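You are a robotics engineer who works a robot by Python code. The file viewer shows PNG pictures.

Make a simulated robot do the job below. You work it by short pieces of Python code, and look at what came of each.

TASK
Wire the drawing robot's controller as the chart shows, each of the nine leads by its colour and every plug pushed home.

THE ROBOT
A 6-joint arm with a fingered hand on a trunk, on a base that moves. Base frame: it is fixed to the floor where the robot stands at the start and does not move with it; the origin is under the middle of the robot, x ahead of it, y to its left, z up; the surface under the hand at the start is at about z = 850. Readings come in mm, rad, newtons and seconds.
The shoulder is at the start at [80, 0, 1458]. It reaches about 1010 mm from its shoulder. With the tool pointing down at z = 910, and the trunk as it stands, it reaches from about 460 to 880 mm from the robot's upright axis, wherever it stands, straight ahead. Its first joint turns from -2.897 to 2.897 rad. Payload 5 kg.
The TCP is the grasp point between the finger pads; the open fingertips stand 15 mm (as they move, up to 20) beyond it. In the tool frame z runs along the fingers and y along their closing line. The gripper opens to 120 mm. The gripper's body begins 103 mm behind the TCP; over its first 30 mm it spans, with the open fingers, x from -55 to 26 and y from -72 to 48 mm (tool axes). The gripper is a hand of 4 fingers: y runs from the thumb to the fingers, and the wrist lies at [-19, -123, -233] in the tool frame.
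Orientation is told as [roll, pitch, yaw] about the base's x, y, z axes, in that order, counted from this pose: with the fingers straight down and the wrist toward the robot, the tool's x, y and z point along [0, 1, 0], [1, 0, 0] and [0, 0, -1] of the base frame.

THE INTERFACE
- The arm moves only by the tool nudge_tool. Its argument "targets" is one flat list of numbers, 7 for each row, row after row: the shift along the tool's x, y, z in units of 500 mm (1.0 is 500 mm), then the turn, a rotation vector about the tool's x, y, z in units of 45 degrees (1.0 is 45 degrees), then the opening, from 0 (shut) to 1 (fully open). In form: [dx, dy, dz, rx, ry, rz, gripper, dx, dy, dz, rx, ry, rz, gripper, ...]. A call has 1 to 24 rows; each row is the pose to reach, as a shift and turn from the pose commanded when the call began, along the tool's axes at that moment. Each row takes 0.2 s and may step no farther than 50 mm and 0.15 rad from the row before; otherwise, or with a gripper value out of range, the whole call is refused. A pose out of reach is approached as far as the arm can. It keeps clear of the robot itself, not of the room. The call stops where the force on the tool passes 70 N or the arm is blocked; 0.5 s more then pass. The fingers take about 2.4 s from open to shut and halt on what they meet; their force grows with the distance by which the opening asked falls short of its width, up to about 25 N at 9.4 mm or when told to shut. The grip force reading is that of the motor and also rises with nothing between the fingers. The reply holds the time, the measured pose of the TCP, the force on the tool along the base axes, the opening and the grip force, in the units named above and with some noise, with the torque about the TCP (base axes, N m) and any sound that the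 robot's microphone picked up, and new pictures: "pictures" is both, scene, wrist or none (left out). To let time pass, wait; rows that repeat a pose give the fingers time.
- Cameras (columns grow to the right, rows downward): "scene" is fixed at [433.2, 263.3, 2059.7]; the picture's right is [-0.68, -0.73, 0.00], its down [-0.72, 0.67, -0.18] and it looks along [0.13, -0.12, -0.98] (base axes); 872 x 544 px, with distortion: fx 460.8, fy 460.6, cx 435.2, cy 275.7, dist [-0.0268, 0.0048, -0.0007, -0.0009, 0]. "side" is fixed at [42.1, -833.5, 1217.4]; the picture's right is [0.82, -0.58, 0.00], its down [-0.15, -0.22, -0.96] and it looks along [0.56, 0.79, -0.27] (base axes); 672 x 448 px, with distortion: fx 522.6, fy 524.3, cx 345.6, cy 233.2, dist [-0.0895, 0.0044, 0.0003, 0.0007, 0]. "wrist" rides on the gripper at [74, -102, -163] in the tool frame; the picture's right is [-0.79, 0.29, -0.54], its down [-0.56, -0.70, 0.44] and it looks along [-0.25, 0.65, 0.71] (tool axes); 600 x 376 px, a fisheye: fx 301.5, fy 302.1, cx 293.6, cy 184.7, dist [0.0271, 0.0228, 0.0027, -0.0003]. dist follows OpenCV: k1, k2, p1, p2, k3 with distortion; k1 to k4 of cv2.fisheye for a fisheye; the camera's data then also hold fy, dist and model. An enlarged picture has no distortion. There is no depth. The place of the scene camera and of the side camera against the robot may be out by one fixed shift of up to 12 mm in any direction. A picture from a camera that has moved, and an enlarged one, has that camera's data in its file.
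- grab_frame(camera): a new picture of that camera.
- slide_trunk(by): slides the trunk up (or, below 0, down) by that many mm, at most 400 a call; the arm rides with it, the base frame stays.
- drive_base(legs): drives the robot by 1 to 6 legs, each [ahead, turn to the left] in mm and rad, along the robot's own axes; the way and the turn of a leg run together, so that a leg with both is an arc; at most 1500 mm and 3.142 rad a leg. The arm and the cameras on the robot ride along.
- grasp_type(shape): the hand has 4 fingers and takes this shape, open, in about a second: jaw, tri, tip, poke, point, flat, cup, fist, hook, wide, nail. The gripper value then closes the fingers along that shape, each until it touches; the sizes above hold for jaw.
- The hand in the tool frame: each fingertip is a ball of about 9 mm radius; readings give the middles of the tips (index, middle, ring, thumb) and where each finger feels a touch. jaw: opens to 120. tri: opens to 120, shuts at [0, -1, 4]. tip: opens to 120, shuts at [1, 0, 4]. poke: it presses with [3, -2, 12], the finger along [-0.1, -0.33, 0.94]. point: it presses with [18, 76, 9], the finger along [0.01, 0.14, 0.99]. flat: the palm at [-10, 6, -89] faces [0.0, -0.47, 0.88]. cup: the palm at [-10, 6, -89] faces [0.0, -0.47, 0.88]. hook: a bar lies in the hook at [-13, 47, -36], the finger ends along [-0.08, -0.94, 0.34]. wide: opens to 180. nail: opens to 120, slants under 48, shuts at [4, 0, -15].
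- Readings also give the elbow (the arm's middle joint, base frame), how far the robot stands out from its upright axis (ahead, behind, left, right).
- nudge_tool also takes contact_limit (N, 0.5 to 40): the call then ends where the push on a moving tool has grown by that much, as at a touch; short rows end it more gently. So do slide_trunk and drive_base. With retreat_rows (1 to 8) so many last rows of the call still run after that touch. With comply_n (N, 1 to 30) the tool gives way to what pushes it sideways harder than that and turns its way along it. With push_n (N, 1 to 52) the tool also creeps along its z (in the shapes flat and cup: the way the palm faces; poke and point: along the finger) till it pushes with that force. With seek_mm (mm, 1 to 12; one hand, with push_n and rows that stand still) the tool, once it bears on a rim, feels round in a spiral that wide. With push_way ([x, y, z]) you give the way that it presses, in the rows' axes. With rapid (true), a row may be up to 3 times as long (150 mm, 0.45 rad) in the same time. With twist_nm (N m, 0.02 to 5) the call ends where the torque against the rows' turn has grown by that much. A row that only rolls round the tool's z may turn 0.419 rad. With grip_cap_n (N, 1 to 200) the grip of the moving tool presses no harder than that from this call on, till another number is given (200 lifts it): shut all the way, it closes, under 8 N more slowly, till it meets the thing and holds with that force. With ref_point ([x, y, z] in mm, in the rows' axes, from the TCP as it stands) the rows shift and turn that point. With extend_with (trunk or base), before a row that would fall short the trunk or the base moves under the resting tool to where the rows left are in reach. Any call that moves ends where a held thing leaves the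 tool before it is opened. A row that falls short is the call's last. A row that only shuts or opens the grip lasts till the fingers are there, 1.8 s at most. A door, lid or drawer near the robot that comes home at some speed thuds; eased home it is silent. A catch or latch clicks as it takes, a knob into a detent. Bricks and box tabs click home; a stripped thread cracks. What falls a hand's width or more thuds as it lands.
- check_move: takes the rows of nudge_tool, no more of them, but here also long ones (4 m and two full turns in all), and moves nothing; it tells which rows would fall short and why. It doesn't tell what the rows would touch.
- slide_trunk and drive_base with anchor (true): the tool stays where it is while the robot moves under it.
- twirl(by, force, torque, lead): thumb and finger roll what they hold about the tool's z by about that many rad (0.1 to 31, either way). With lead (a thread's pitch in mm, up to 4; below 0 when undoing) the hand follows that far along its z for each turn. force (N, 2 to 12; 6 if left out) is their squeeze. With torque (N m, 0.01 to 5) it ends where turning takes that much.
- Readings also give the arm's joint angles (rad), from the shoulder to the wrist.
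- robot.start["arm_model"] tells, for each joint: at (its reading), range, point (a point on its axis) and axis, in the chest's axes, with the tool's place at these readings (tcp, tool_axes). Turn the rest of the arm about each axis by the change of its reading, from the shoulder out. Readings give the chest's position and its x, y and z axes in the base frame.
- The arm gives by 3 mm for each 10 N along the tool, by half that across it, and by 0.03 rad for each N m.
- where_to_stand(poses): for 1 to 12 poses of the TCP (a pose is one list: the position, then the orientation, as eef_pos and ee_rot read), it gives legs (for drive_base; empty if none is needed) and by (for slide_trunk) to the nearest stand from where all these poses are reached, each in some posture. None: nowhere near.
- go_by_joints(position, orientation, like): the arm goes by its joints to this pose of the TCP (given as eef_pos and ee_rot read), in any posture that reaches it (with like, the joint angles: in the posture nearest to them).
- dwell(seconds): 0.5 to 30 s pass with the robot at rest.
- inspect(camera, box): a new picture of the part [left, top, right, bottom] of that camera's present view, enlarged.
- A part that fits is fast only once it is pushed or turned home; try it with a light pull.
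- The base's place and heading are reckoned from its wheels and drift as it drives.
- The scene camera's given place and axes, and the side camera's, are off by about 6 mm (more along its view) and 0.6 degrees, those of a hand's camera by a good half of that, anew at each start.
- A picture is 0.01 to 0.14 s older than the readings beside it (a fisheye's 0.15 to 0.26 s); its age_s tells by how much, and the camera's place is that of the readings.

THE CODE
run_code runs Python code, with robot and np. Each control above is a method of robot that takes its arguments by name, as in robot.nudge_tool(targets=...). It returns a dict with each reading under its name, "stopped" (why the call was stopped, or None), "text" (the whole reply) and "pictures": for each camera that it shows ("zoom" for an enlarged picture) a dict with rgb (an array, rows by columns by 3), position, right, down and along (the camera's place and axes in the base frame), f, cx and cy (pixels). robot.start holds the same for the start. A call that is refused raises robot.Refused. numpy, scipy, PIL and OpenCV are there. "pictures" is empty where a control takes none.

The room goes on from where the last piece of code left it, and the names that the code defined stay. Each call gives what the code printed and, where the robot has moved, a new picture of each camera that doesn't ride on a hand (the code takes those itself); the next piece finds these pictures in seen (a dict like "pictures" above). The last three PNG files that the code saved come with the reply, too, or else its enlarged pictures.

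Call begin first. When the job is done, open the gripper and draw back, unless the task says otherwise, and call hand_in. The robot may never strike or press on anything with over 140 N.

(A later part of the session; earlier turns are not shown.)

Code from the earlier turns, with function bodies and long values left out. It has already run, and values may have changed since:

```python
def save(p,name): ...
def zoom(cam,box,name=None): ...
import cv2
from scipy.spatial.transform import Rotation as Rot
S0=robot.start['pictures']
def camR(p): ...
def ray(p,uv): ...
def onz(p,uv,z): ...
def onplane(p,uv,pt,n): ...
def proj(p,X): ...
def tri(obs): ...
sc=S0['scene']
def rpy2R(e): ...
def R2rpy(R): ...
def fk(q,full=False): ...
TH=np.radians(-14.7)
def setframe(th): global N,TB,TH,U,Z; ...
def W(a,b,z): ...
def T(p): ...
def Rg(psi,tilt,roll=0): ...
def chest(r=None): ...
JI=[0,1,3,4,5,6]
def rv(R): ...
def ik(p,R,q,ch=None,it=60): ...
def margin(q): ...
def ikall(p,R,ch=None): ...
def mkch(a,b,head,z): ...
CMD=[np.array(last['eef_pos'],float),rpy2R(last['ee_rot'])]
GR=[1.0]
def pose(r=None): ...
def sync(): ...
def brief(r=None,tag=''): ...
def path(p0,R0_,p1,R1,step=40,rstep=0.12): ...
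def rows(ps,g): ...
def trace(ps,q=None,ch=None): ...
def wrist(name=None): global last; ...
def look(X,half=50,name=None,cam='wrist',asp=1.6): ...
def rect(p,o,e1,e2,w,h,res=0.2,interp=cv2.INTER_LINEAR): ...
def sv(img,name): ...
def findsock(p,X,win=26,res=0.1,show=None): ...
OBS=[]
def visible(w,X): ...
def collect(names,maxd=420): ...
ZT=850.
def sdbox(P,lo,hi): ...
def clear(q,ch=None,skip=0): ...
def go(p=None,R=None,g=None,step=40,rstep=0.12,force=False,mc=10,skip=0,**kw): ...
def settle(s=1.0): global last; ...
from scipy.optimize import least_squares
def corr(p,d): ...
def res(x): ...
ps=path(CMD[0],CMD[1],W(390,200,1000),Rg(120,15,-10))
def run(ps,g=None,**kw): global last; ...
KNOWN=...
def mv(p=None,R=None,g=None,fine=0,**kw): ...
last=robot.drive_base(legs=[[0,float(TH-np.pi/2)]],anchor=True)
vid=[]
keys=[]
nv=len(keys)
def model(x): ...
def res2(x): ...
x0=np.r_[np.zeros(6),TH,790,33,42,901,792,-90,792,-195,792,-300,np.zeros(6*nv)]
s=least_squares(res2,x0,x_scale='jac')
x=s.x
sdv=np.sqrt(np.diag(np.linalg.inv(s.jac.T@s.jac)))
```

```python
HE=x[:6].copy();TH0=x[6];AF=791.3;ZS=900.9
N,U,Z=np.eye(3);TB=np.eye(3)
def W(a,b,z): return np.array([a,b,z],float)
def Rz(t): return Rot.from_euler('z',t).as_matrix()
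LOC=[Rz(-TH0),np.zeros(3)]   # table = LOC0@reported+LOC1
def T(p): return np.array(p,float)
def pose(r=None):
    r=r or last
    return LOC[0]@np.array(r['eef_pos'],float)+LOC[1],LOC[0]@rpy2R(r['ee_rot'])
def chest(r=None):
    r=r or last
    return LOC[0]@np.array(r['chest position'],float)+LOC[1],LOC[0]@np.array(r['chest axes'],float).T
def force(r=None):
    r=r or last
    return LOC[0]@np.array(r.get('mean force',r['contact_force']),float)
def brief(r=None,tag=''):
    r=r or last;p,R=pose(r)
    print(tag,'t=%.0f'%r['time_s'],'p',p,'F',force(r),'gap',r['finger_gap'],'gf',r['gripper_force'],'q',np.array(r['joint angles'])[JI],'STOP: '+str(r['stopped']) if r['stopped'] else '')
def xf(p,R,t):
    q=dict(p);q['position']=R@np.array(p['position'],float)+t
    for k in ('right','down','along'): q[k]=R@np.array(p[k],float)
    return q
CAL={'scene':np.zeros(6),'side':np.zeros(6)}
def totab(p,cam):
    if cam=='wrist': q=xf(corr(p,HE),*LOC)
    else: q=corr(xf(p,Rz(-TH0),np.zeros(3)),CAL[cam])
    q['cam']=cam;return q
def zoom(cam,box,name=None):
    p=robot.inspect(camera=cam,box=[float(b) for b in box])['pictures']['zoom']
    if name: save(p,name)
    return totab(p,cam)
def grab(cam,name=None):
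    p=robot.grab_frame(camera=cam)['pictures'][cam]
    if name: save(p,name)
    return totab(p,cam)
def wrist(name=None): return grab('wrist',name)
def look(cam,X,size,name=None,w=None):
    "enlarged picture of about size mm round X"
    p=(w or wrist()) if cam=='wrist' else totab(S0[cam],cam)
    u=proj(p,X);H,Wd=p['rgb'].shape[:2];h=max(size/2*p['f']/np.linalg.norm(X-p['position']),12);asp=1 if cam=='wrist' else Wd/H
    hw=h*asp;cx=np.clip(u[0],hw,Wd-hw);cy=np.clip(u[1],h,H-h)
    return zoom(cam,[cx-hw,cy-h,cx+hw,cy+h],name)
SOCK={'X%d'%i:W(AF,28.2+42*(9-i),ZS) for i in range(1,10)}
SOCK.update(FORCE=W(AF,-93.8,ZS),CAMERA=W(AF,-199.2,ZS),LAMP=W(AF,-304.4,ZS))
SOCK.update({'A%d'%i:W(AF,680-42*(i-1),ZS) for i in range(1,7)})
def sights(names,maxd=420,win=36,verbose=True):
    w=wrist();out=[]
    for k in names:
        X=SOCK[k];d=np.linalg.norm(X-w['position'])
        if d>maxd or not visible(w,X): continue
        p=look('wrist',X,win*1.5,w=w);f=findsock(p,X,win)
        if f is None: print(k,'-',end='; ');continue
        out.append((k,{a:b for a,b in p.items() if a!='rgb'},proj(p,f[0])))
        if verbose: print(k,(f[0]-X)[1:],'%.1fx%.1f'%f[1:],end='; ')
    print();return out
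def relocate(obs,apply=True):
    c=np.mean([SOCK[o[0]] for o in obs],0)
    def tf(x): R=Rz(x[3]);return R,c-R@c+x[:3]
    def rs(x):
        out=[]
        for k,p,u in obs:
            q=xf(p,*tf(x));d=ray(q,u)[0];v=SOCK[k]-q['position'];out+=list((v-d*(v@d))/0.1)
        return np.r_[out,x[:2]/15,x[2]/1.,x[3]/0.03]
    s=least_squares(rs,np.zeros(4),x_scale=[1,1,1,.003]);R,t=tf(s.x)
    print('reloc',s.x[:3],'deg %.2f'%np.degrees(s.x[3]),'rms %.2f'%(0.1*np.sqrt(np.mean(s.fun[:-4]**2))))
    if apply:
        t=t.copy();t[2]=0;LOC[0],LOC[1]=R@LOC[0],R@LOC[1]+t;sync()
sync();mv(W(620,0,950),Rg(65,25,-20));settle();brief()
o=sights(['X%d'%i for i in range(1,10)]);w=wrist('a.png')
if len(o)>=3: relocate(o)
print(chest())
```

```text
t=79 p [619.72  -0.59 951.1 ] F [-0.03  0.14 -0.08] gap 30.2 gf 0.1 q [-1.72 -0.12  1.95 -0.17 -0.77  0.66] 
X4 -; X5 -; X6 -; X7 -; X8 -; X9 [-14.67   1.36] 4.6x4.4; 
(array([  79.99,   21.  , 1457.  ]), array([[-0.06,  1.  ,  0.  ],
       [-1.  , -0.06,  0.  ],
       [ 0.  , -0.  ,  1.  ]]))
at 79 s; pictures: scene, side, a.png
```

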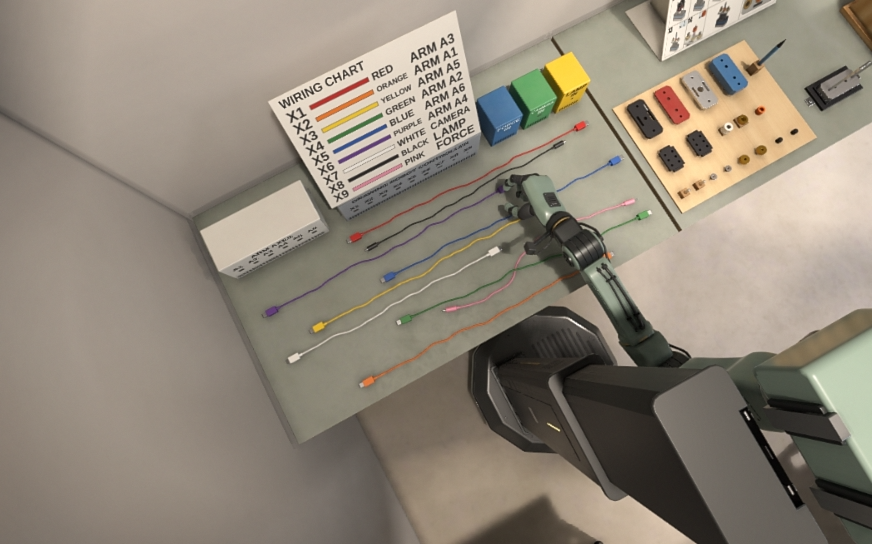

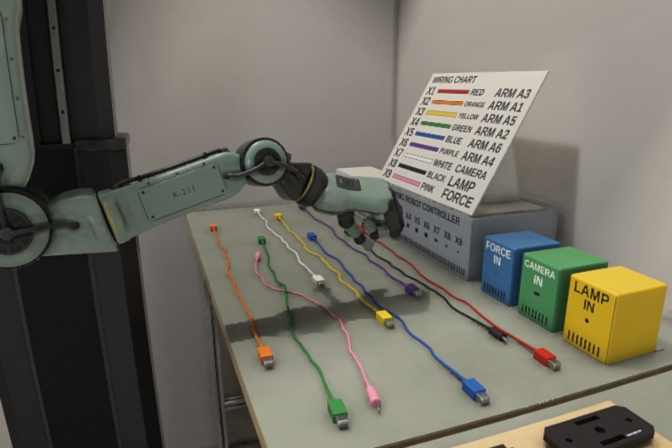

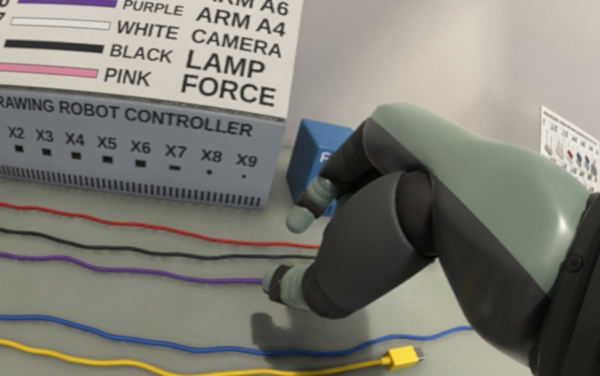

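```python
LOC[1]=LOC[1]+[0,14.7,0];sync()
o=sights(['X%d'%i for i in range(1,10)]);relocate(o)
o=sights(['X%d'%i for i in range(1,10)]);relocate(o)
print(chest(),np.degrees(np.arctan2(chest()[1][1,0],chest()[1][0,0])))
TPL={}
def mktpl(k):
    X=SOCK[k];p=look('wrist',X+[0,0,12],75);f=findsock(p,X,30)
    if f is None: print('no',k);return
    img=rect(p,f[0]+[0,0,22],-U,-Z,36,22,0.2);TPL[k]=cv2.cvtColor(img,cv2.COLOR_RGB2GRAY)
for k in ['X3','X4','X5','X6','X7','X8','X9']: mktpl(k)
sv(np.hstack(list(TPL.values())),'a.png')
```

```text
X3 [-4.33  4.23] 12.6x8.9; X4 [-3.02  3.77] 12.7x8.9; X5 [-1.97  3.31] 12.7x9.0; X6 [-1.16  2.81] 12.7x9.0; X7 [-0.54  2.36] 13.2x5.7; X8 [-0.11  1.89] 6.6x6.5; X9 [0.03 1.36] 4.6x4.4; 
reloc [-3.94  0.12 -0.55] deg 1.14 rms 0.01
X4 [0.02 0.56] 13.0x8.9; X5 [0.03 0.56] 13.0x8.9; X6 [0.01 0.57] 13.0x9.0; X7 [-0.    0.59] 13.3x5.7; X8 [0.02 0.57] 6.7x6.5; X9 [-0.02  0.53] 4.7x4.5; 
reloc [ 0.04 -0.   -0.59] deg 0.01 rms 0.01
(array([  78.6 ,   21.61, 1457.  ]), array([[-0.04,  1.  ,  0.  ],
       [-1.  , -0.04,  0.  ],
       [ 0.  , -0.  ,  1.  ]])) -92.06244477326558
at 79 s; pictures: a.png
```

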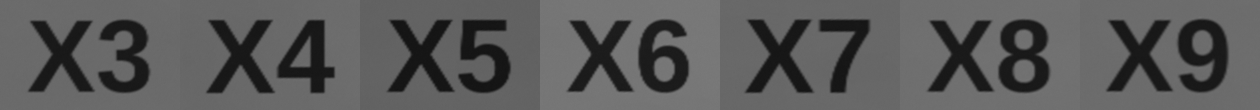

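```python
def rail(b):
    global last
    cp,cR=chest();d=(b-cp[1])/cR[1,0]
    last=robot.drive_base(legs=[[float(d),0]]);sync()
    cp,cR=chest();print('rail',cp,'head %.1f'%np.degrees(np.arctan2(cR[1,0],cR[0,0])),last['stopped'] or '')
mv(W(620,0,1000),Rg(65,25,-20))
rail(330)
mv(W(620,250,950),Rg(65,25,-20));settle();brief()
o=sights(['X%d'%i for i in range(1,10)]);w=wrist('a.png')
```

```text
rail [  89.01  333.76 1458.3 ] head -92.1 
 t=83 p [619.88 246.85 949.5 ] F [-0.03 -0.22  0.  ] gap 30.2 gf 0.0 q [-1.5  -0.14  1.97  0.09 -0.76  0.38] 
X1 [ 4.38 -0.69] 13.0x9.0; X2 [ 4.38 -0.64] 13.0x9.0; X3 [ 4.3  -0.68] 13.0x9.0; X4 [ 4.18 -0.69] 13.0x9.0;
at 83 s; pictures: scene, side, a.png
```

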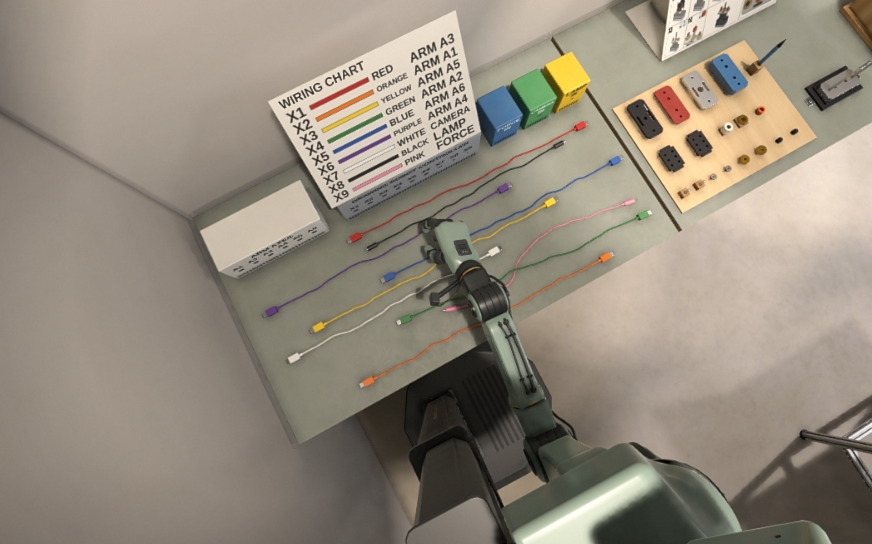

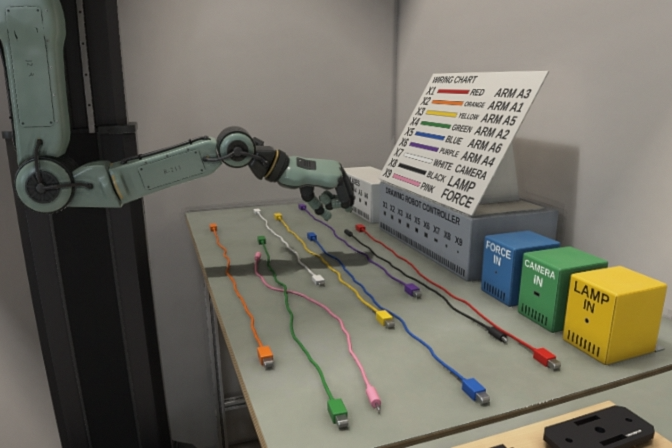

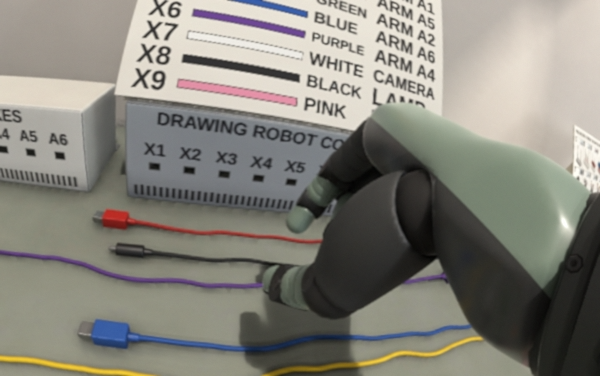

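```python
relocate(o)
for k in ['X1','X2']: mktpl(k)
w=wrist();print(onplane(w,(59.5,156),W(AF,0,0),N))
b6=onplane(w,(59.5,156),W(AF,0,0),N)[1]
SOCK.update({'A%d'%i:W(AF,b6+42*(6-i),ZS) for i in range(1,7)})
PV=[look('wrist',W(739,402,857),70,'a.png')]
mv(W(620,440,950),Rg(65,25,-20));settle();brief()
oA=sights(['A%d'%i for i in range(1,7)]+['X1'])
w=wrist('c.png')
mv(W(700,340,920),Rg(80,20,0));settle();brief()
PV.append(look('wrist',W(739,402,857),70,'b.png'))
```

```text
reloc [ 0.51 -4.32  0.38] deg 0.02 rms 0.02
[791.3  486.43 900.19]
 t=86 p [617.83 441.14 949.1 ] F [ 0.   -0.04 -0.04] gap 30.2 gf 0.0 q [-2.1  -0.05  1.88 -0.61 -0.92  1.15] 
A1 [-0.95 -0.45] 13.3x9.3; A2 [-0.75 -0.4 ] 13.3x9.4; A3 [-0.56 -0.34] 13.3x9.4; A4 [-0.45 -0.3 ] 13.3x9.4; A5 [-0.32 -0.24] 13.4x9.4; A6 [-0.22 -0.2 ] 13.4x9.4; 
 t=88 p [701.96 340.07 919.2 ] F [ 0.02 -0.09  0.02] gap 30.2 gf 0.1 q [-1.64  0.26  1.6   0.16 -1.15  0.31]
at 88 s; pictures: scene, side, a.png, c.png, b.png
```

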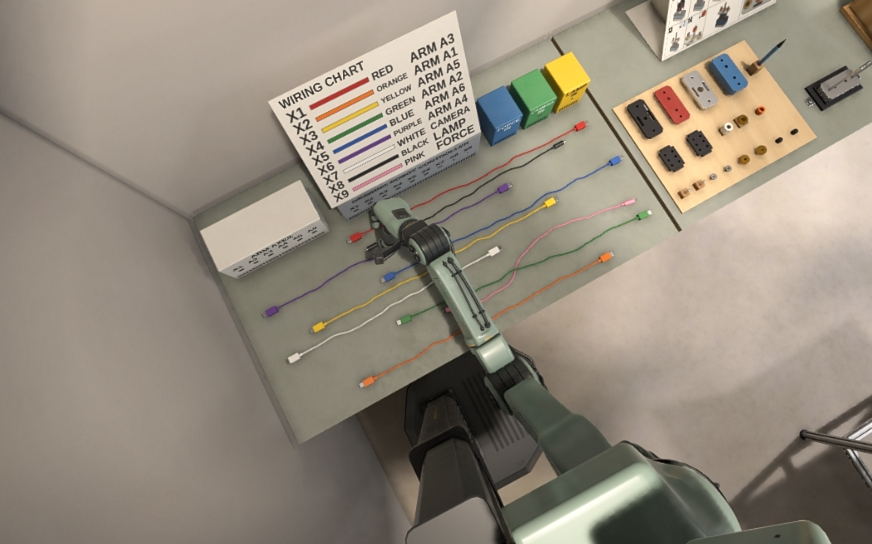

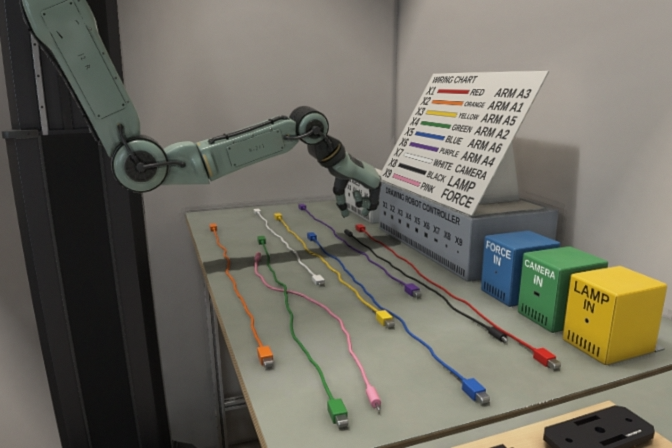

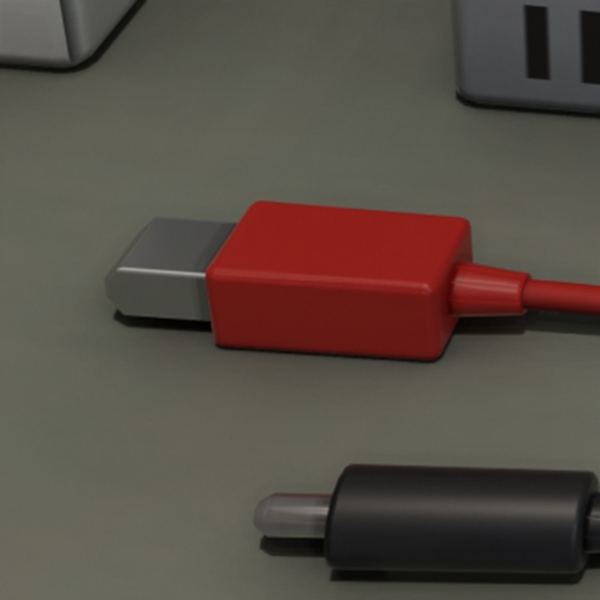

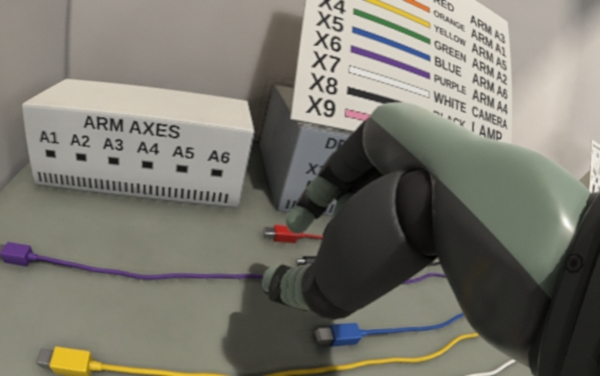

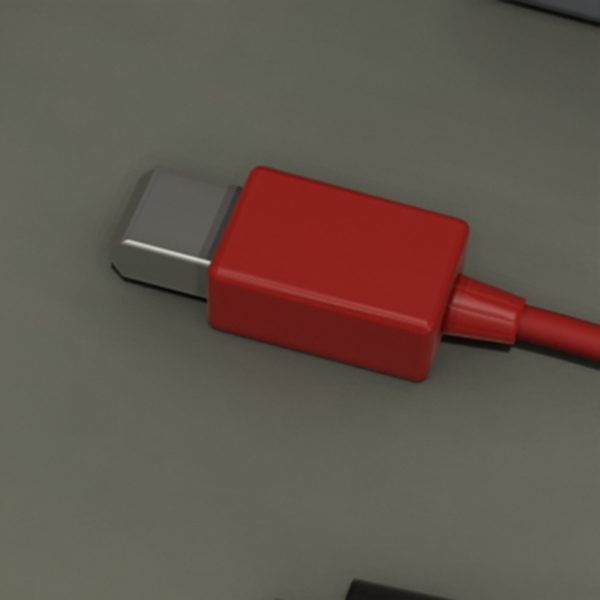

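```python
from scipy.spatial import ConvexHull
from scipy.ndimage import map_coordinates,gaussian_filter1d
for k in ['A%d'%i for i in range(1,7)]: SOCK[k]=SOCK[k]+[0,-0.3,0]
for k in ['A%d'%i for i in range(1,7)]: pass
DIM={'big':dict(L=28,W=16.5,H=13,nl=13,nw=12,nh=8,ch=2,r=1.2),'usb':dict(L=28,W=17,H=10,nl=10,nw=12.3,nh=4.6,ch=1.2,r=1.2),
     'dc':dict(L=28,W=13,H=13,nl=9.5,nw=5.5,nh=5.5,ch=1.8,r=0.8,round=1),'jack':dict(L=28,W=13,H=13,nl=14,nw=3.5,nh=3.5,ch=1.5,r=0.8,round=1)}
KIND=dict(red='big',orange='big',yellow='big',green='big',blue='big',purple='big',white='usb',black='dc',pink='jack')
HUE=dict(red=2,orange=24,yellow=47,green=120,blue=220,purple=275,pink=345)
_sp=np.array([[np.cos(a)*np.cos(b),np.sin(a)*np.cos(b),np.sin(b)] for a in np.linspace(0,np.pi/2,4) for b in np.linspace(0,np.pi/2,4)])
def ring(x,r,n=32): a=np.linspace(0,2*np.pi,n,endpoint=False);return np.c_[np.full(n,x),r*np.cos(a),r*np.sin(a)]
def parts(d):
    L,r=d['L']/2,d['r']
    if d.get('round'):
        body=np.vstack([ring(s*(L-r+r*np.sin(t)),d['W']/2-r+r*np.cos(t)) for s in(1,-1) for t in (0,.78,1.57)])
        nose=np.vstack([ring(L,d['nw']/2),ring(L+d['nl']-d['ch'],d['nw']/2),ring(L+d['nl']-0.3*d['ch'],d['nw']/2*0.72),ring(L+d['nl'],d['nw']/2*0.3)])
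    else:
        body=np.vstack([(np.array([L,d['W']/2,d['H']/2])-r+r*_sp)*[a,b,c] for a in(1,-1) for b in(1,-1) for c in(1,-1)])
        nose=np.array([[x,b*(d['nw']/2-e),c*(d['nh']/2-e)] for x,e in((L,0),(L+d['nl']-d['ch'],0),(L+d['nl'],d['ch']*0.8)) for b in(1,-1) for c in(1,-1)])
    tail=np.vstack([ring(-L,4.2),ring(-L-10,3.2),ring(-L-16,3.2)])
    return body,nose,tail
def pin(p,X):
    c=(X-p['position'])@camR(p).T;return c[...,:2]/c[...,2:]*p['f']+[p['cx'],p['cy']]
def hull(p,P,X,R):
    u=pin(p,P@R.T+X);h=ConvexHull(u).vertices;return P[h],u[h]
def inside(poly,u,m=0):
    c=poly.astype(np.float32).reshape(-1,1,2);return np.array([cv2.pointPolygonTest(c,(float(a),float(b)),True)>-m for a,b in u])
def fingers(r=None):
    r=r or last;p,R=pose(r);ft=np.array(r['fingertips']);S=[]
    for tip,kn,rk in((ft[0],ft[0]+[2,13,-26],12),(ft[3],ft[3]+[0,-13,-27],14)):
        for s in (0,.33,.66,1): S.append(np.r_[R@(tip+(kn-tip)*s)+p,9.8+(rk-9.8)*s*s])
    for v in ([0,-42,-50,15],[0,-45,-70,18],[0,-45,-90,20],[8,48,-45,13],[-14,48,-42,13],[-36,46,-50,13],[-34,12,-52,13],[-35,30,-50,12],[-13,12,-42,13],[-13,30,-42,12],[-15,20,-105,38]): S.append(np.r_[R@np.array(v[:3])+p,v[3]])
    return np.array(S)
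def member(p,col):
    key='m_'+col
    if key not in p:
        rgb=cv2.GaussianBlur(np.asarray(p['rgb']).astype(np.float32)/255,(0,0),1.0);h=cv2.cvtColor(rgb,cv2.COLOR_RGB2HSV)
        if col in HUE:
            dh=np.abs((h[...,0]-HUE[col]+180)%360-180);s0=0.27 if col=='pink' else 0.38
            m=np.clip((26-dh)/10,0,1)*np.clip((h[...,1]-s0)/0.16+0.5,0,1)*np.clip(h[...,2]/0.08-0.5,0,1)
        else:
            med=np.median(h[...,2]);m=np.clip((h[...,2]/med-1.25)/0.2+0.5,0,1) if col=='white' else np.clip((0.62-h[...,2]/med)/0.2+0.5,0,1)
        p[key]=m;p['fl']=rgb
    return p[key]
def samples(p,d,X,R,occ=None,ds=0.8):
    pr=parts(d);H=[hull(p,P,X,R) for P in pr];sc_=p['f']/((X-p['position'])@p['along']);out=[]
    for k in (0,1):
        P,u=H[k];P2,u2=np.roll(P,-1,0),np.roll(u,-1,0);ln=np.linalg.norm(u2-u,axis=1);cs=np.r_[0,np.cumsum(ln)]
        ss=np.arange(0.3,cs[-1],ds*sc_);i=np.searchsorted(cs,ss)-1;t=((ss-cs[i])/ln[i])[:,None]
        Ps=P[i]*(1-t)+P2[i]*t;us=u[i]*(1-t)+u2[i]*t;e=(u2-u)[i]/ln[i][:,None];n=np.c_[e[:,1],-e[:,0]]
        ok=np.ones(len(us),bool)
        for j in range(3):
            if j!=k: ok&=~inside(H[j][1],us,0.6*sc_)
        hh,ww=p['rgb'].shape[:2];ok&=(us[:,0]>5)&(us[:,1]>5)&(us[:,0]<ww-5)&(us[:,1]<hh-5)
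        if occ is not None:
            V=Ps@R.T+X-p['position'];D=np.linalg.norm(V,axis=1);V=V/D[:,None]
            for s_ in occ:
                c=s_[:3]-p['position'];tt=V@c;dd=c@c-tt**2;ok&=~((dd<s_[3]**2)&(tt<D+2))
        out.append((Ps[ok],us[ok],n[ok]))
    return out,sc_
def edges(p,col,d,X,R,occ,rng,mode):
    m=member(p,col);S,sc_=samples(p,d,X,R,occ);out=[]
    for k,(Ps,us,n) in enumerate(S):
        if len(Ps)==0 or (k==1 and mode=='m'): continue
        ts=np.arange(-rng-0.4,rng+0.41,0.08);G=us[:,None]+n[:,None]*ts[None,:,None]*sc_;co=[G[...,1],G[...,0]]
        sg=max(0.12,0.8/sc_)/0.08
        if mode=='m': g=-gaussian_filter1d(map_coordinates(m,co,order=1,mode='nearest'),max(sg,3),axis=1,order=1)/0.08;thr=0.3
        else:
            v=np.stack([gaussian_filter1d(map_coordinates(p['fl'][...,c],co,order=1,mode='nearest'),sg,axis=1,order=1) for c in range(3)],-1)/0.08
            g=np.sqrt((v.mean(-1))**2+3*((v-v.mean(-1,keepdims=True))**2).sum(-1));thr=0.04
        g=g*np.exp(-0.5*(ts/rng)**2);j=g.argmax(1);gm=g.max(1);ok=(gm>thr)&(j>3)&(j<len(ts)-4)
        for i in np.where(ok)[0]: out.append(np.r_[Ps[i],us[i]+n[i]*ts[j[i]]*sc_,n[i],1/sc_,k])
    return np.array(out).reshape(-1,9)
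def fitplug(ps,col,X,R,occ=None,sp=(5,5,5),sr=(.1,.1,.1),sched=((4,'m'),(3,'m'),(2,'m'),(1,'m'),(0.8,'g'),(0.6,'g'),(0.5,'g')),d=None,verbose=True):
    "sp: prior sd in table axes, sr: about the plug's own axes"
    d=d or DIM[KIND[col]];X0=np.array(X,float);R0_=R.copy();x=np.zeros(6);sig=np.r_[sp,sr]
    if d.get('round'): sig[3]=1e-3
    P=lambda x:(X0+x[:3],R0_@cv2.Rodrigues(x[3:])[0])
    for rng,mode in sched:
        E=[edges(p,col,d,*P(x),occ,rng,mode) for p in ps]
        def rs(x):
            X,R=P(x);return np.concatenate([((pin(p,e[:,:3]@R.T+X)-e[:,3:5])*e[:,5:7]).sum(1)*e[:,7] for p,e in zip(ps,E)])
        for it in range(4):
            r=rs(x);J=np.array([(rs(x+np.eye(6)[i]*1e-4)-r)/1e-4 for i in range(6)]).T
            c=max(0.2,rng*0.35);w=1/(1+(r/c)**2)/(0.5)**2
            A=J.T@(J*w[:,None])+np.diag(1/sig**2);x=x-np.linalg.solve(A,J.T@(w*r)+x/sig**2)
    X,R=P(x);r=rs(x);sd_=np.sqrt(np.diag(np.linalg.inv(A)))
    if verbose: print('fit',col,X,'ypr',ypr(R),'n',[len(e) for e in E],'mad %.2f'%np.median(np.abs(r)),'sd',sd_[:3],np.degrees(sd_[3:]).round(1))
    return X,R
def ypr(R): return np.degrees(Rot.from_matrix(R).as_euler('ZYX'))*[1,-1,1]
def Rp(yaw,pitch=0,roll=0): return Rot.from_euler('ZYX',np.radians([yaw,-pitch,roll])).as_matrix()
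def overlay(p,col,X,R,occ=None,size=64,px=400,sock=None,c=None,d=None):
    d=d or DIM[KIND[col]];c=X+R[:,0]*6 if c is None else c;sc_=p['f']/((c-p['position'])@p['along']);u0=pin(p,c);k=px/(size*sc_)
    M=np.array([[k,0,px/2-k*u0[0]],[0,k,px/2-k*u0[1]]]);im=np.asarray(p['rgb']).astype(np.float32)
    img=cv2.warpAffine(im,M,(px,px),flags=cv2.INTER_CUBIC);img=(255*np.clip(img/max(np.percentile(img,99),1),0,1)**0.8).astype(np.uint8)
    if X is not None:
        for (Ps,us,n),cl in zip(samples(p,d,X,R,occ,1.0)[0],((0,255,255),(255,255,0))):
            for u in us: cv2.circle(img,tuple(int(v) for v in np.round((k*(u-u0)+px/2)*8)),7,cl,-1,cv2.LINE_AA,3)
    if sock:
        for u in pin(p,sockring(sock)): cv2.circle(img,tuple(int(v) for v in np.round((k*(u-u0)+px/2)*8)),6,(255,0,255),-1,cv2.LINE_AA,3)
    return img
def socksize(k): return {'X7':(13.3,5.7),'CAMERA':(13.3,5.7),'X8':(6.6,),'LAMP':(6.6,),'X9':(4.6,),'FORCE':(4.6,)}.get(k,(13,9))
def sockring(k):
    s=socksize(k)
    if len(s)==1: return SOCK[k]+ring(0,s[0]/2,14)
    t=np.linspace(-.5,.5,8);return SOCK[k]+np.array([[0,a*s[0],b*s[1]] for a in t for b in(-.5,.5)]+[[0,a*s[0],b*s[1]] for b in t[::2] for a in(-.5,.5)])
X,R=fitplug(PV,'red',W(739,402,857),Rp(90))
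sv(np.hstack([overlay(p,'red',X,R,size=56) for p in PV]),'a.png')
for key,vals in dict(L=(27,28,29),W=(15.5,16,16.5,17),H=(11.5,12,12.5,13,14)).items():
    for v in vals:
        print(key,v,end=' ');fitplug(PV,'red',X,R,d={**DIM['big'],key:v})
```

```text
fit red [741.82 399.95 856.28] ypr [88.23 -1.03 -2.02] n [142, 125] mad 0.13 sd [0.18 0.09 0.2 ] [1.6 0.6 0.5]
L 27 fit red [741.37 399.38 856.6 ] ypr [88.58 -0.02 -6.75] n [135, 82] mad 0.11 sd [0.25 0.11 0.25] [2.2 0.7 0.6]
L 28 fit red [741.82 399.95 856.28] ypr [88.07 -1.07 -2.4 ] n [142, 127] mad 0.14 sd [0.18 0.09 0.2 ] [1.6 0.6 0.5]
L 29 fit red [741.99 400.28 856.08] ypr [85.69 -3.47 -2.78] n [148, 117] mad 0.15 sd [0.19 0.1  0.21] [1.5 0.5 0.4]
W 15.5 fit red [741.2  399.86 856.34] ypr [87.41 -0.56 -3.34] n [140, 86] mad 0.13 sd [0.26 0.1  0.3 ] [2.  0.8 0.6]
W 16 fit red [741.15 399.8  856.79] ypr [87.41 -1.57 -4.78] n [140, 85] mad 0.14 sd [0.23 0.09 0.25] [1.9 0.7 0.5]
W 16.5 fit red [741.82 399.95 856.28] ypr [88.07 -1.07 -2.4 ] n [142, 127] mad 0.14 sd [0.18 0.09 0.2 ] [1.6 0.6 0.5]
W 17 fit red [742.49 400.13 855.6 ] ypr [88.04 -0.73 -2.35] n [142, 131] mad 0.09 sd [0.16 0.09 0.18] [1.4 0.6 0.5]
H 11.5 fit red [740.37 399.66 858.21] ypr [86.67 -2.84 -4.85] n [78, 91] mad 0.07 sd [0.19 0.1  0.22] [2.4 0.8 0.6]
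H 12 fit red [740.88 399.77 857.58] ypr [86.98 -2.99 -2.71] n [102, 87] mad 0.07 sd [0.18 0.1  0.22] [1.9 0.6 0.5]
H 12.5 fit red [741.18 399.81 856.84] ypr [87.43 -1.77 -6.35] n [141, 86] mad 0.16 sd [0.22 0.09 0.23] [1.9 0.7 0.5]
H 13 fit red [741.82 399.95 856.28] ypr [88.07 -1.07 -2.4 ] n [142, 127] mad 0.14 sd [0.18 0.09 0.2 ] [1.6 0.6 0.5]
H 14 fit red [742.69 400.24 855.4 ] ypr [88.35 -0.51  1.04] n [143, 130] mad 0.07 sd [0.15 0.09 0.17] [1.2 0.6 0.5]
at 88 s; pictures: a.png
```

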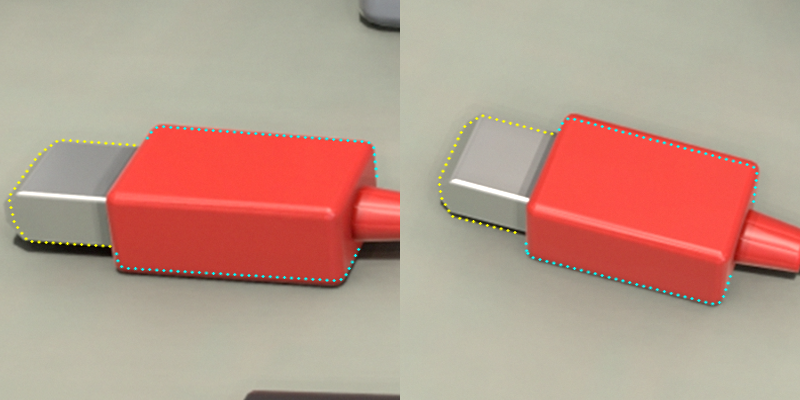

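```python
mv(W(620,440,950),Rg(65,25,-20));settle()
for k in ['A%d'%i for i in range(1,7)]: mktpl(k)
PVb=look('wrist',W(665,684,857),70)
mv(W(450,250,1020),Rg(90,20,0));brief()
ims=[]
for cam in ('scene','side'):
    for c in (590,200,-200):
        p=look(cam,W(AF,c,ZS),260 if cam=='scene' else 150);im=rect(p,W(AF,c,ZS),-U,-Z,440,110,0.5)
        for k,X in SOCK.items(): cv2.drawMarker(im,(int(439.5+(c-X[1])*2),110),(255,0,255),cv2.MARKER_CROSS,8)
        ims.append(im)
sv(np.vstack(ims[:3]),'a.png');sv(np.vstack(ims[3:]),'b.png')
```

```text
t=93 p [ 450.71  252.61 1021.2 ] F [ 0.05  0.95 -0.1 ] gap 30.2 gf 0.0 q [-1.24 -0.18  2.42  0.5  -1.67 -0.05]
at 93 s; pictures: scene, side, a.png, b.png
```

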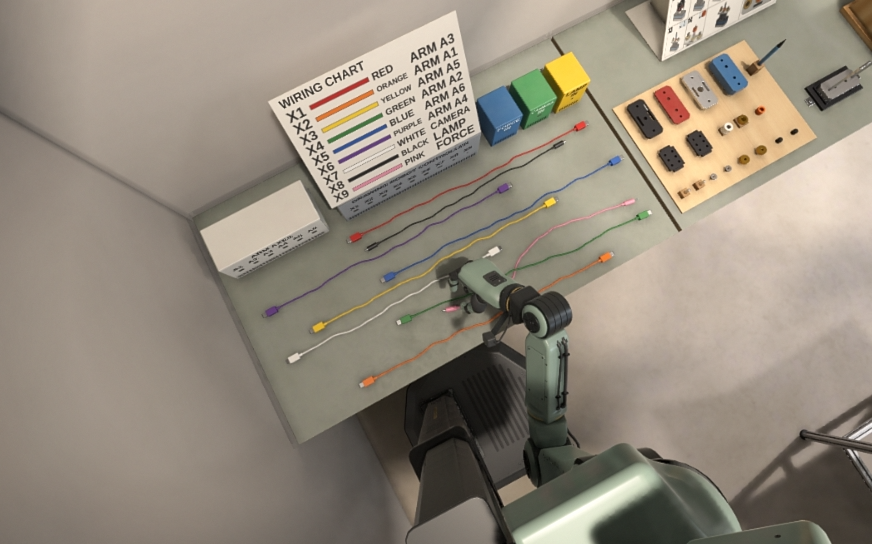

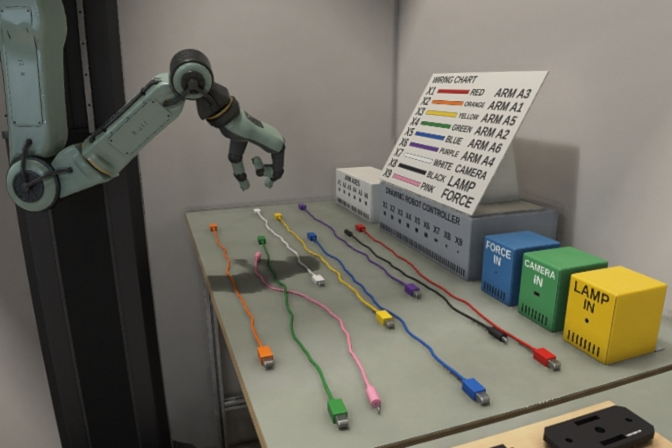

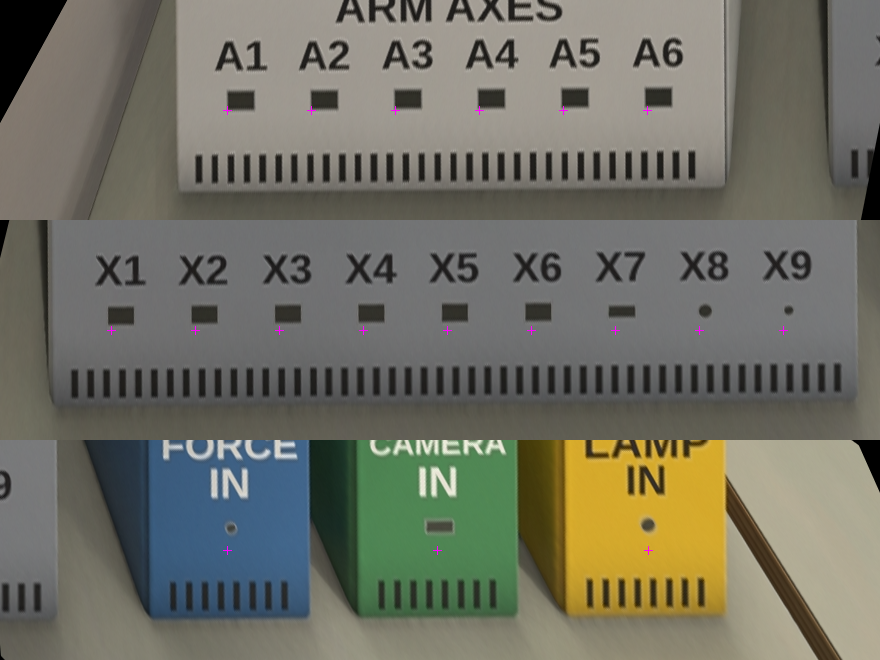

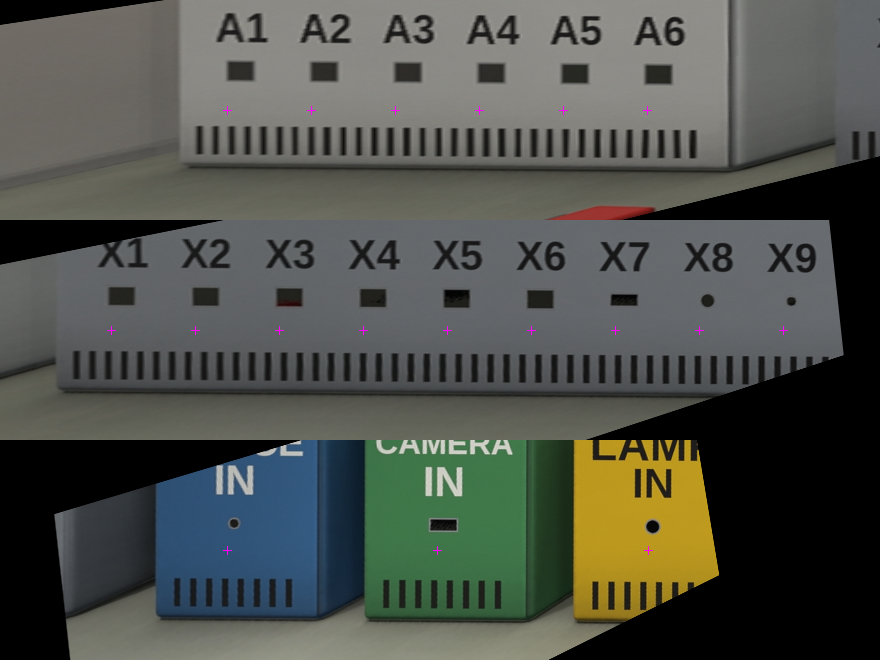

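```python
def raw(p,cam):
    d=CAL[cam];Rd=cv2.Rodrigues(d[3:6].copy())[0];R=Rd.T@camR(p);q={k:v for k,v in p.items() if k in('f','cx','cy')}
    q['right'],q['down'],q['along']=R;q['position']=p['position']-R.T@d[:3];return q
FO=[]
for cam in ('scene','side'):
    for k,X in SOCK.items():
        off=np.array([0,-np.interp(X[1],[-300,700],[0,7]),np.interp(X[1],[-300,700],[13,5] if cam=='scene' else [12,20])])
        p=look(cam,X+off,120);f=findsock(p,X+off,26)
        if f is None: print(cam,k,'-');continue
        FO.append((cam,k,raw(p,cam),proj(p,f[0])))
def calib(TIE=[]):
    ks=list(SOCK);nt=len(TIE)
    def rs(x):
        out=[];D={'scene':x[:6],'side':x[6:12]};g=x[12:20]
        def add(cam,p,u,X,s):
            q=corr(p,D[cam]);out.extend((pin(q,X)-u)*((X-q['position'])@q['along'])/q['f']/s)
        for cam,k,p,u in FO:
            j=0 if k[0]=='A' else {'FORCE':1,'CAMERA':2,'LAMP':3}.get(k)
            add(cam,p,u,SOCK[k]+([0,0,0] if j is None else [g[2*j],g[2*j+1],0]),0.15)
        for i,(X0,ob) in enumerate(TIE):
            X=np.r_[X0[:2]+x[21+2*i:23+2*i],ZT+x[20]+X0[2]]
            for cam,p,u in ob: add(cam,p,u,X,0.25)
        return np.r_[out,x[:3]/9,x[3:6]/.01,x[6:9]/9,x[9:12]/.01,g/[.3,1,.3,1,.3,1,.3,1],x[20]/.5]
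    s=least_squares(rs,np.r_[CAL['scene'],CAL['side'],np.zeros(9+2*nt)],x_scale='jac',loss='soft_l1');x=s.x
    CAL['scene'],CAL['side']=x[:6].copy(),x[6:12].copy();print(x[:3],np.degrees(x[3:6]),x[6:9],np.degrees(x[9:12]),x[12:21],'rms',np.sqrt(np.mean(s.fun**2)));return x
calib()
DIM['big'].update(W=17,H=14)
TIE=[];ims=[]
for col,u,yaw in [('red',(354,238),90),('red',(580,127),-90),('blue',(615,161),-90),('green',(643,215),-90),('orange',(605,257),-90),('orange',(367,381),90),('purple',(504,188),-90),('yellow',(550,202),-90),('yellow',(319,327),90),('purple',(271,312),90)]:
    X=onz(totab(sc,'scene'),u,857);p=look('scene',X,120);X,R=fitplug([p],col,X,Rp(yaw),sp=(5,5,.01),sr=(.001,.001,.3))
    p2=look('side',X,110);X2,R2=fitplug([p2],col,X,R,sp=(5,.01,5),sr=(.001,.001,.01),sched=((6,'m'),(5,'m'),(3,'m'),(2,'m'),(1,'m'),(.8,'g')))
    TIE.append((np.r_[X[:2],7],[('scene',raw(p,'scene'),pin(p,X)),('side',raw(p2,'side'),pin(p2,X2))]))
    ims.append(np.vstack([overlay(p,col,X,R,px=180),overlay(p2,col,X2,R2,px=180)]))
sv(np.vstack([np.hstack(ims[:5]),np.hstack(ims[5:])]),'a.png')
x=calib(TIE)
```

```text
[ 2.86 -0.41 -0.35] [ 0.25  0.29 -0.08] [-1.49  3.82  4.09] [ 0.49  0.03 -0.04] [ 0.06  0.09 -0.05  0.05 -0.07  0.31  0.01  0.61  0.  ] rms 0.3298525341256176
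fit red [740.31 399.69 857.  ] ypr [89.51 -0.   -0.  ] n [121] mad 0.11 sd [0.07 0.11 0.01] [0.1 0.1 0.4]
fit red [740.1  399.69 857.78] ypr [88.77 -0.   -0.  ] n [78] mad 0.12 sd [0.12 0.01 0.1 ] [0.1 0.1 0.3]
fit red [ 723.75 -302.75  857.  ] ypr [-91.14  -0.     0.  ] n [132] mad 0.09 sd [0.06 0.12 0.01] [0.1 0.1 0.3]
fit red [ 723.45 -302.75  858.18] ypr [-91.34   0.    -0.  ] n [123] mad 0.19 sd [0.14 0.01 0.1 ] [0.1 0.1 0.4]
fit blue [ 588.68 -332.42  857.  ] ypr [-90.69  -0.     0.  ] n [131] mad 0.09 sd [0.06 0.12 0.01] [0.1 0.1 0.3]
fit blue [ 588.43 -332.42  858.18] ypr [-90.9   0.    0. ] n [118] mad 0.15 sd [0.11 0.01 0.11] [0.1 0.1 0.3]
fit green [ 418.67 -313.97  857.  ] ypr [-94.44  -0.     0.  ] n [131] mad 0.06 sd [0.06 0.12 0.01] [0.1 0.1 0.3]
fit green [ 418.62 -313.97  858.46] ypr [-94.71   0.01   0.01] n [107] mad 0.13 sd [0.08 0.01 0.12] [0.1 0.1 0.3]
fit orange [ 369.65 -160.02  857.  ] ypr [-91.19  -0.     0.01] n [131] mad 0.08 sd [0.06 0.12 0.01] [0.1 0.1 0.3]
fit orange [ 369.49 -160.02  858.37] ypr [-91.55   0.     0.01] n [95] mad 0.10 sd [0.07 0.01 0.11] [0.1 0.1 0.3]
fit orange [386.47 542.62 857.  ] ypr [88.69  0.   -0.01] n [129] mad 0.10 sd [0.06 0.1  0.01] [0.1 0.1 0.3]
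fit orange [386.47 542.62 857.87] ypr [88.45 -0.   -0.01] n [68] mad 0.06 sd [0.07 0.01 0.13] [0.1 0.1 0.3]
fit purple [668.53 -18.53 857.  ] ypr [-89.59  -0.     0.  ] n [129] mad 0.09 sd [0.06 0.11 0.01] [0.1 0.1 0.3]
fit purple [668.42 -18.53 857.86] ypr [-89.83   0.     0.  ] n [100] mad 0.14 sd [0.11 0.01 0.09] [0.1 0.1 0.3]
fit yellow [ 571.84 -109.    857.  ] ypr [-89.67  -0.     0.  ] n [131] mad 0.09 sd [0.06 0.12 0.01] [0.1 0.1 0.3]
fit yellow [ 571.55 -109.    858.12] ypr [-89.92  -0.     0.  ] n [101] mad 0.13 sd [0.1  0.01 0.09] [0.1 0.1 0.3]
fit yellow [571.45 593.62 857.  ] ypr [90.27 -0.   -0.  ] n [124] mad 0.09 sd [0.06 0.11 0.01] [0.1 0.1 0.3]
fit yellow [571.3  593.62 857.94] ypr [89.98 -0.   -0.  ] n [61] mad 0.12 sd [0.11 0.01 0.12] [0.1 0.1 0.4]
fit purple [668.24 683.9  857.  ] ypr [89.5 -0.  -0. ] n [126] mad 0.10 sd [0.06 0.1  0.01] [0.1 0.1 0.3]
fit purple [668.08 683.9  857.85] ypr [88.93 -0.   -0.  ] n [69] mad 0.09 sd [0.1  0.01 0.11] [0.1 0.1 0.3]
[ 3.16  0.36 -0.2 ] [ 0.21  0.3  -0.08] [-1.91  4.26  3.94] [0.48 0.01 0.  ] [ 0.06  0.08 -0.05  0.04 -0.06  0.29  0.02  0.57  0.71] rms 0.3284050302892178
at 93 s; pictures: a.png
```

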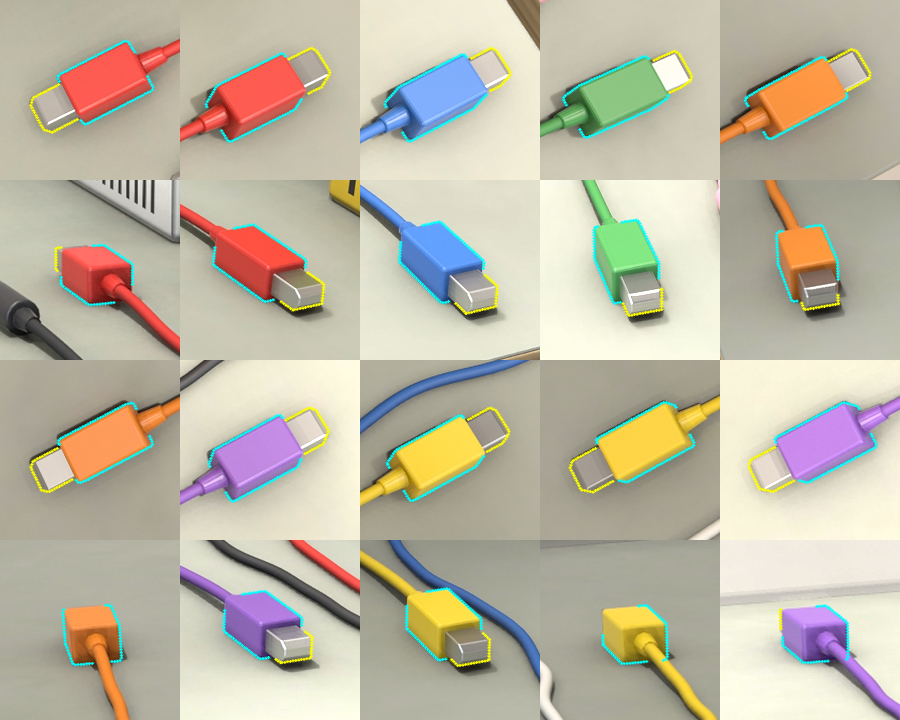

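```python
ZT=850.8
for k in SOCK:
    SOCK[k]=SOCK[k]+[0,{'CAMERA':.29,'LAMP':.57}.get(k,.08 if k[0]=='A' else 0),0]
def reach_n():
    cp,cR=chest();p,_=pose();return last['stands out'][2]-(p-cp)@cR[:,1]
mv(W(690,397,920),Rg(90,35));settle(.5)
for g in (13,17,22,26,30):
    run([tuple(CMD)],g/120);settle(.5);print(g,last['finger_gap'],last['fingertips'][0],last['fingertips'][3],'reach %.1f'%reach_n())
run([tuple(CMD)],26/120)
for psi in (80,72):
    mv(None,Rg(psi,35));settle(.5);print(psi,'reach %.1f'%reach_n())
look('side',pose()[0]+[0,0,30],200,'a.png');look('scene',pose()[0]+[0,-30,30],200,'b.png');brief()
```

```text
13 12.8 [1.8, 16.3, 5.1] [-0.5, -17.4, 3.9] reach 53.9
17 16.4 [2.6, 16.7, 4.5] [0.3, -18.8, 3.7] reach 53.9
22 20.7 [1.4, 20.2, 5.0] [-0.2, -21.1, 3.8] reach 53.9
26 24.5 [0.2, 22.3, 4.8] [0.1, -23.1, 3.9] reach 54.9
30 28.5 [0.7, 24.1, 4.6] [-0.8, -24.5, 3.8] reach 55.9
80 reach 52.5
72 reach 50.6
 t=106 p [690.44 397.59 920.4 ] F [-0.19 -0.26  0.06] gap 25.8 gf 0.0 q [-1.72  0.16  1.64  0.21 -0.96  0.59]
at 106 s; pictures: scene, side, a.png, b.png
```

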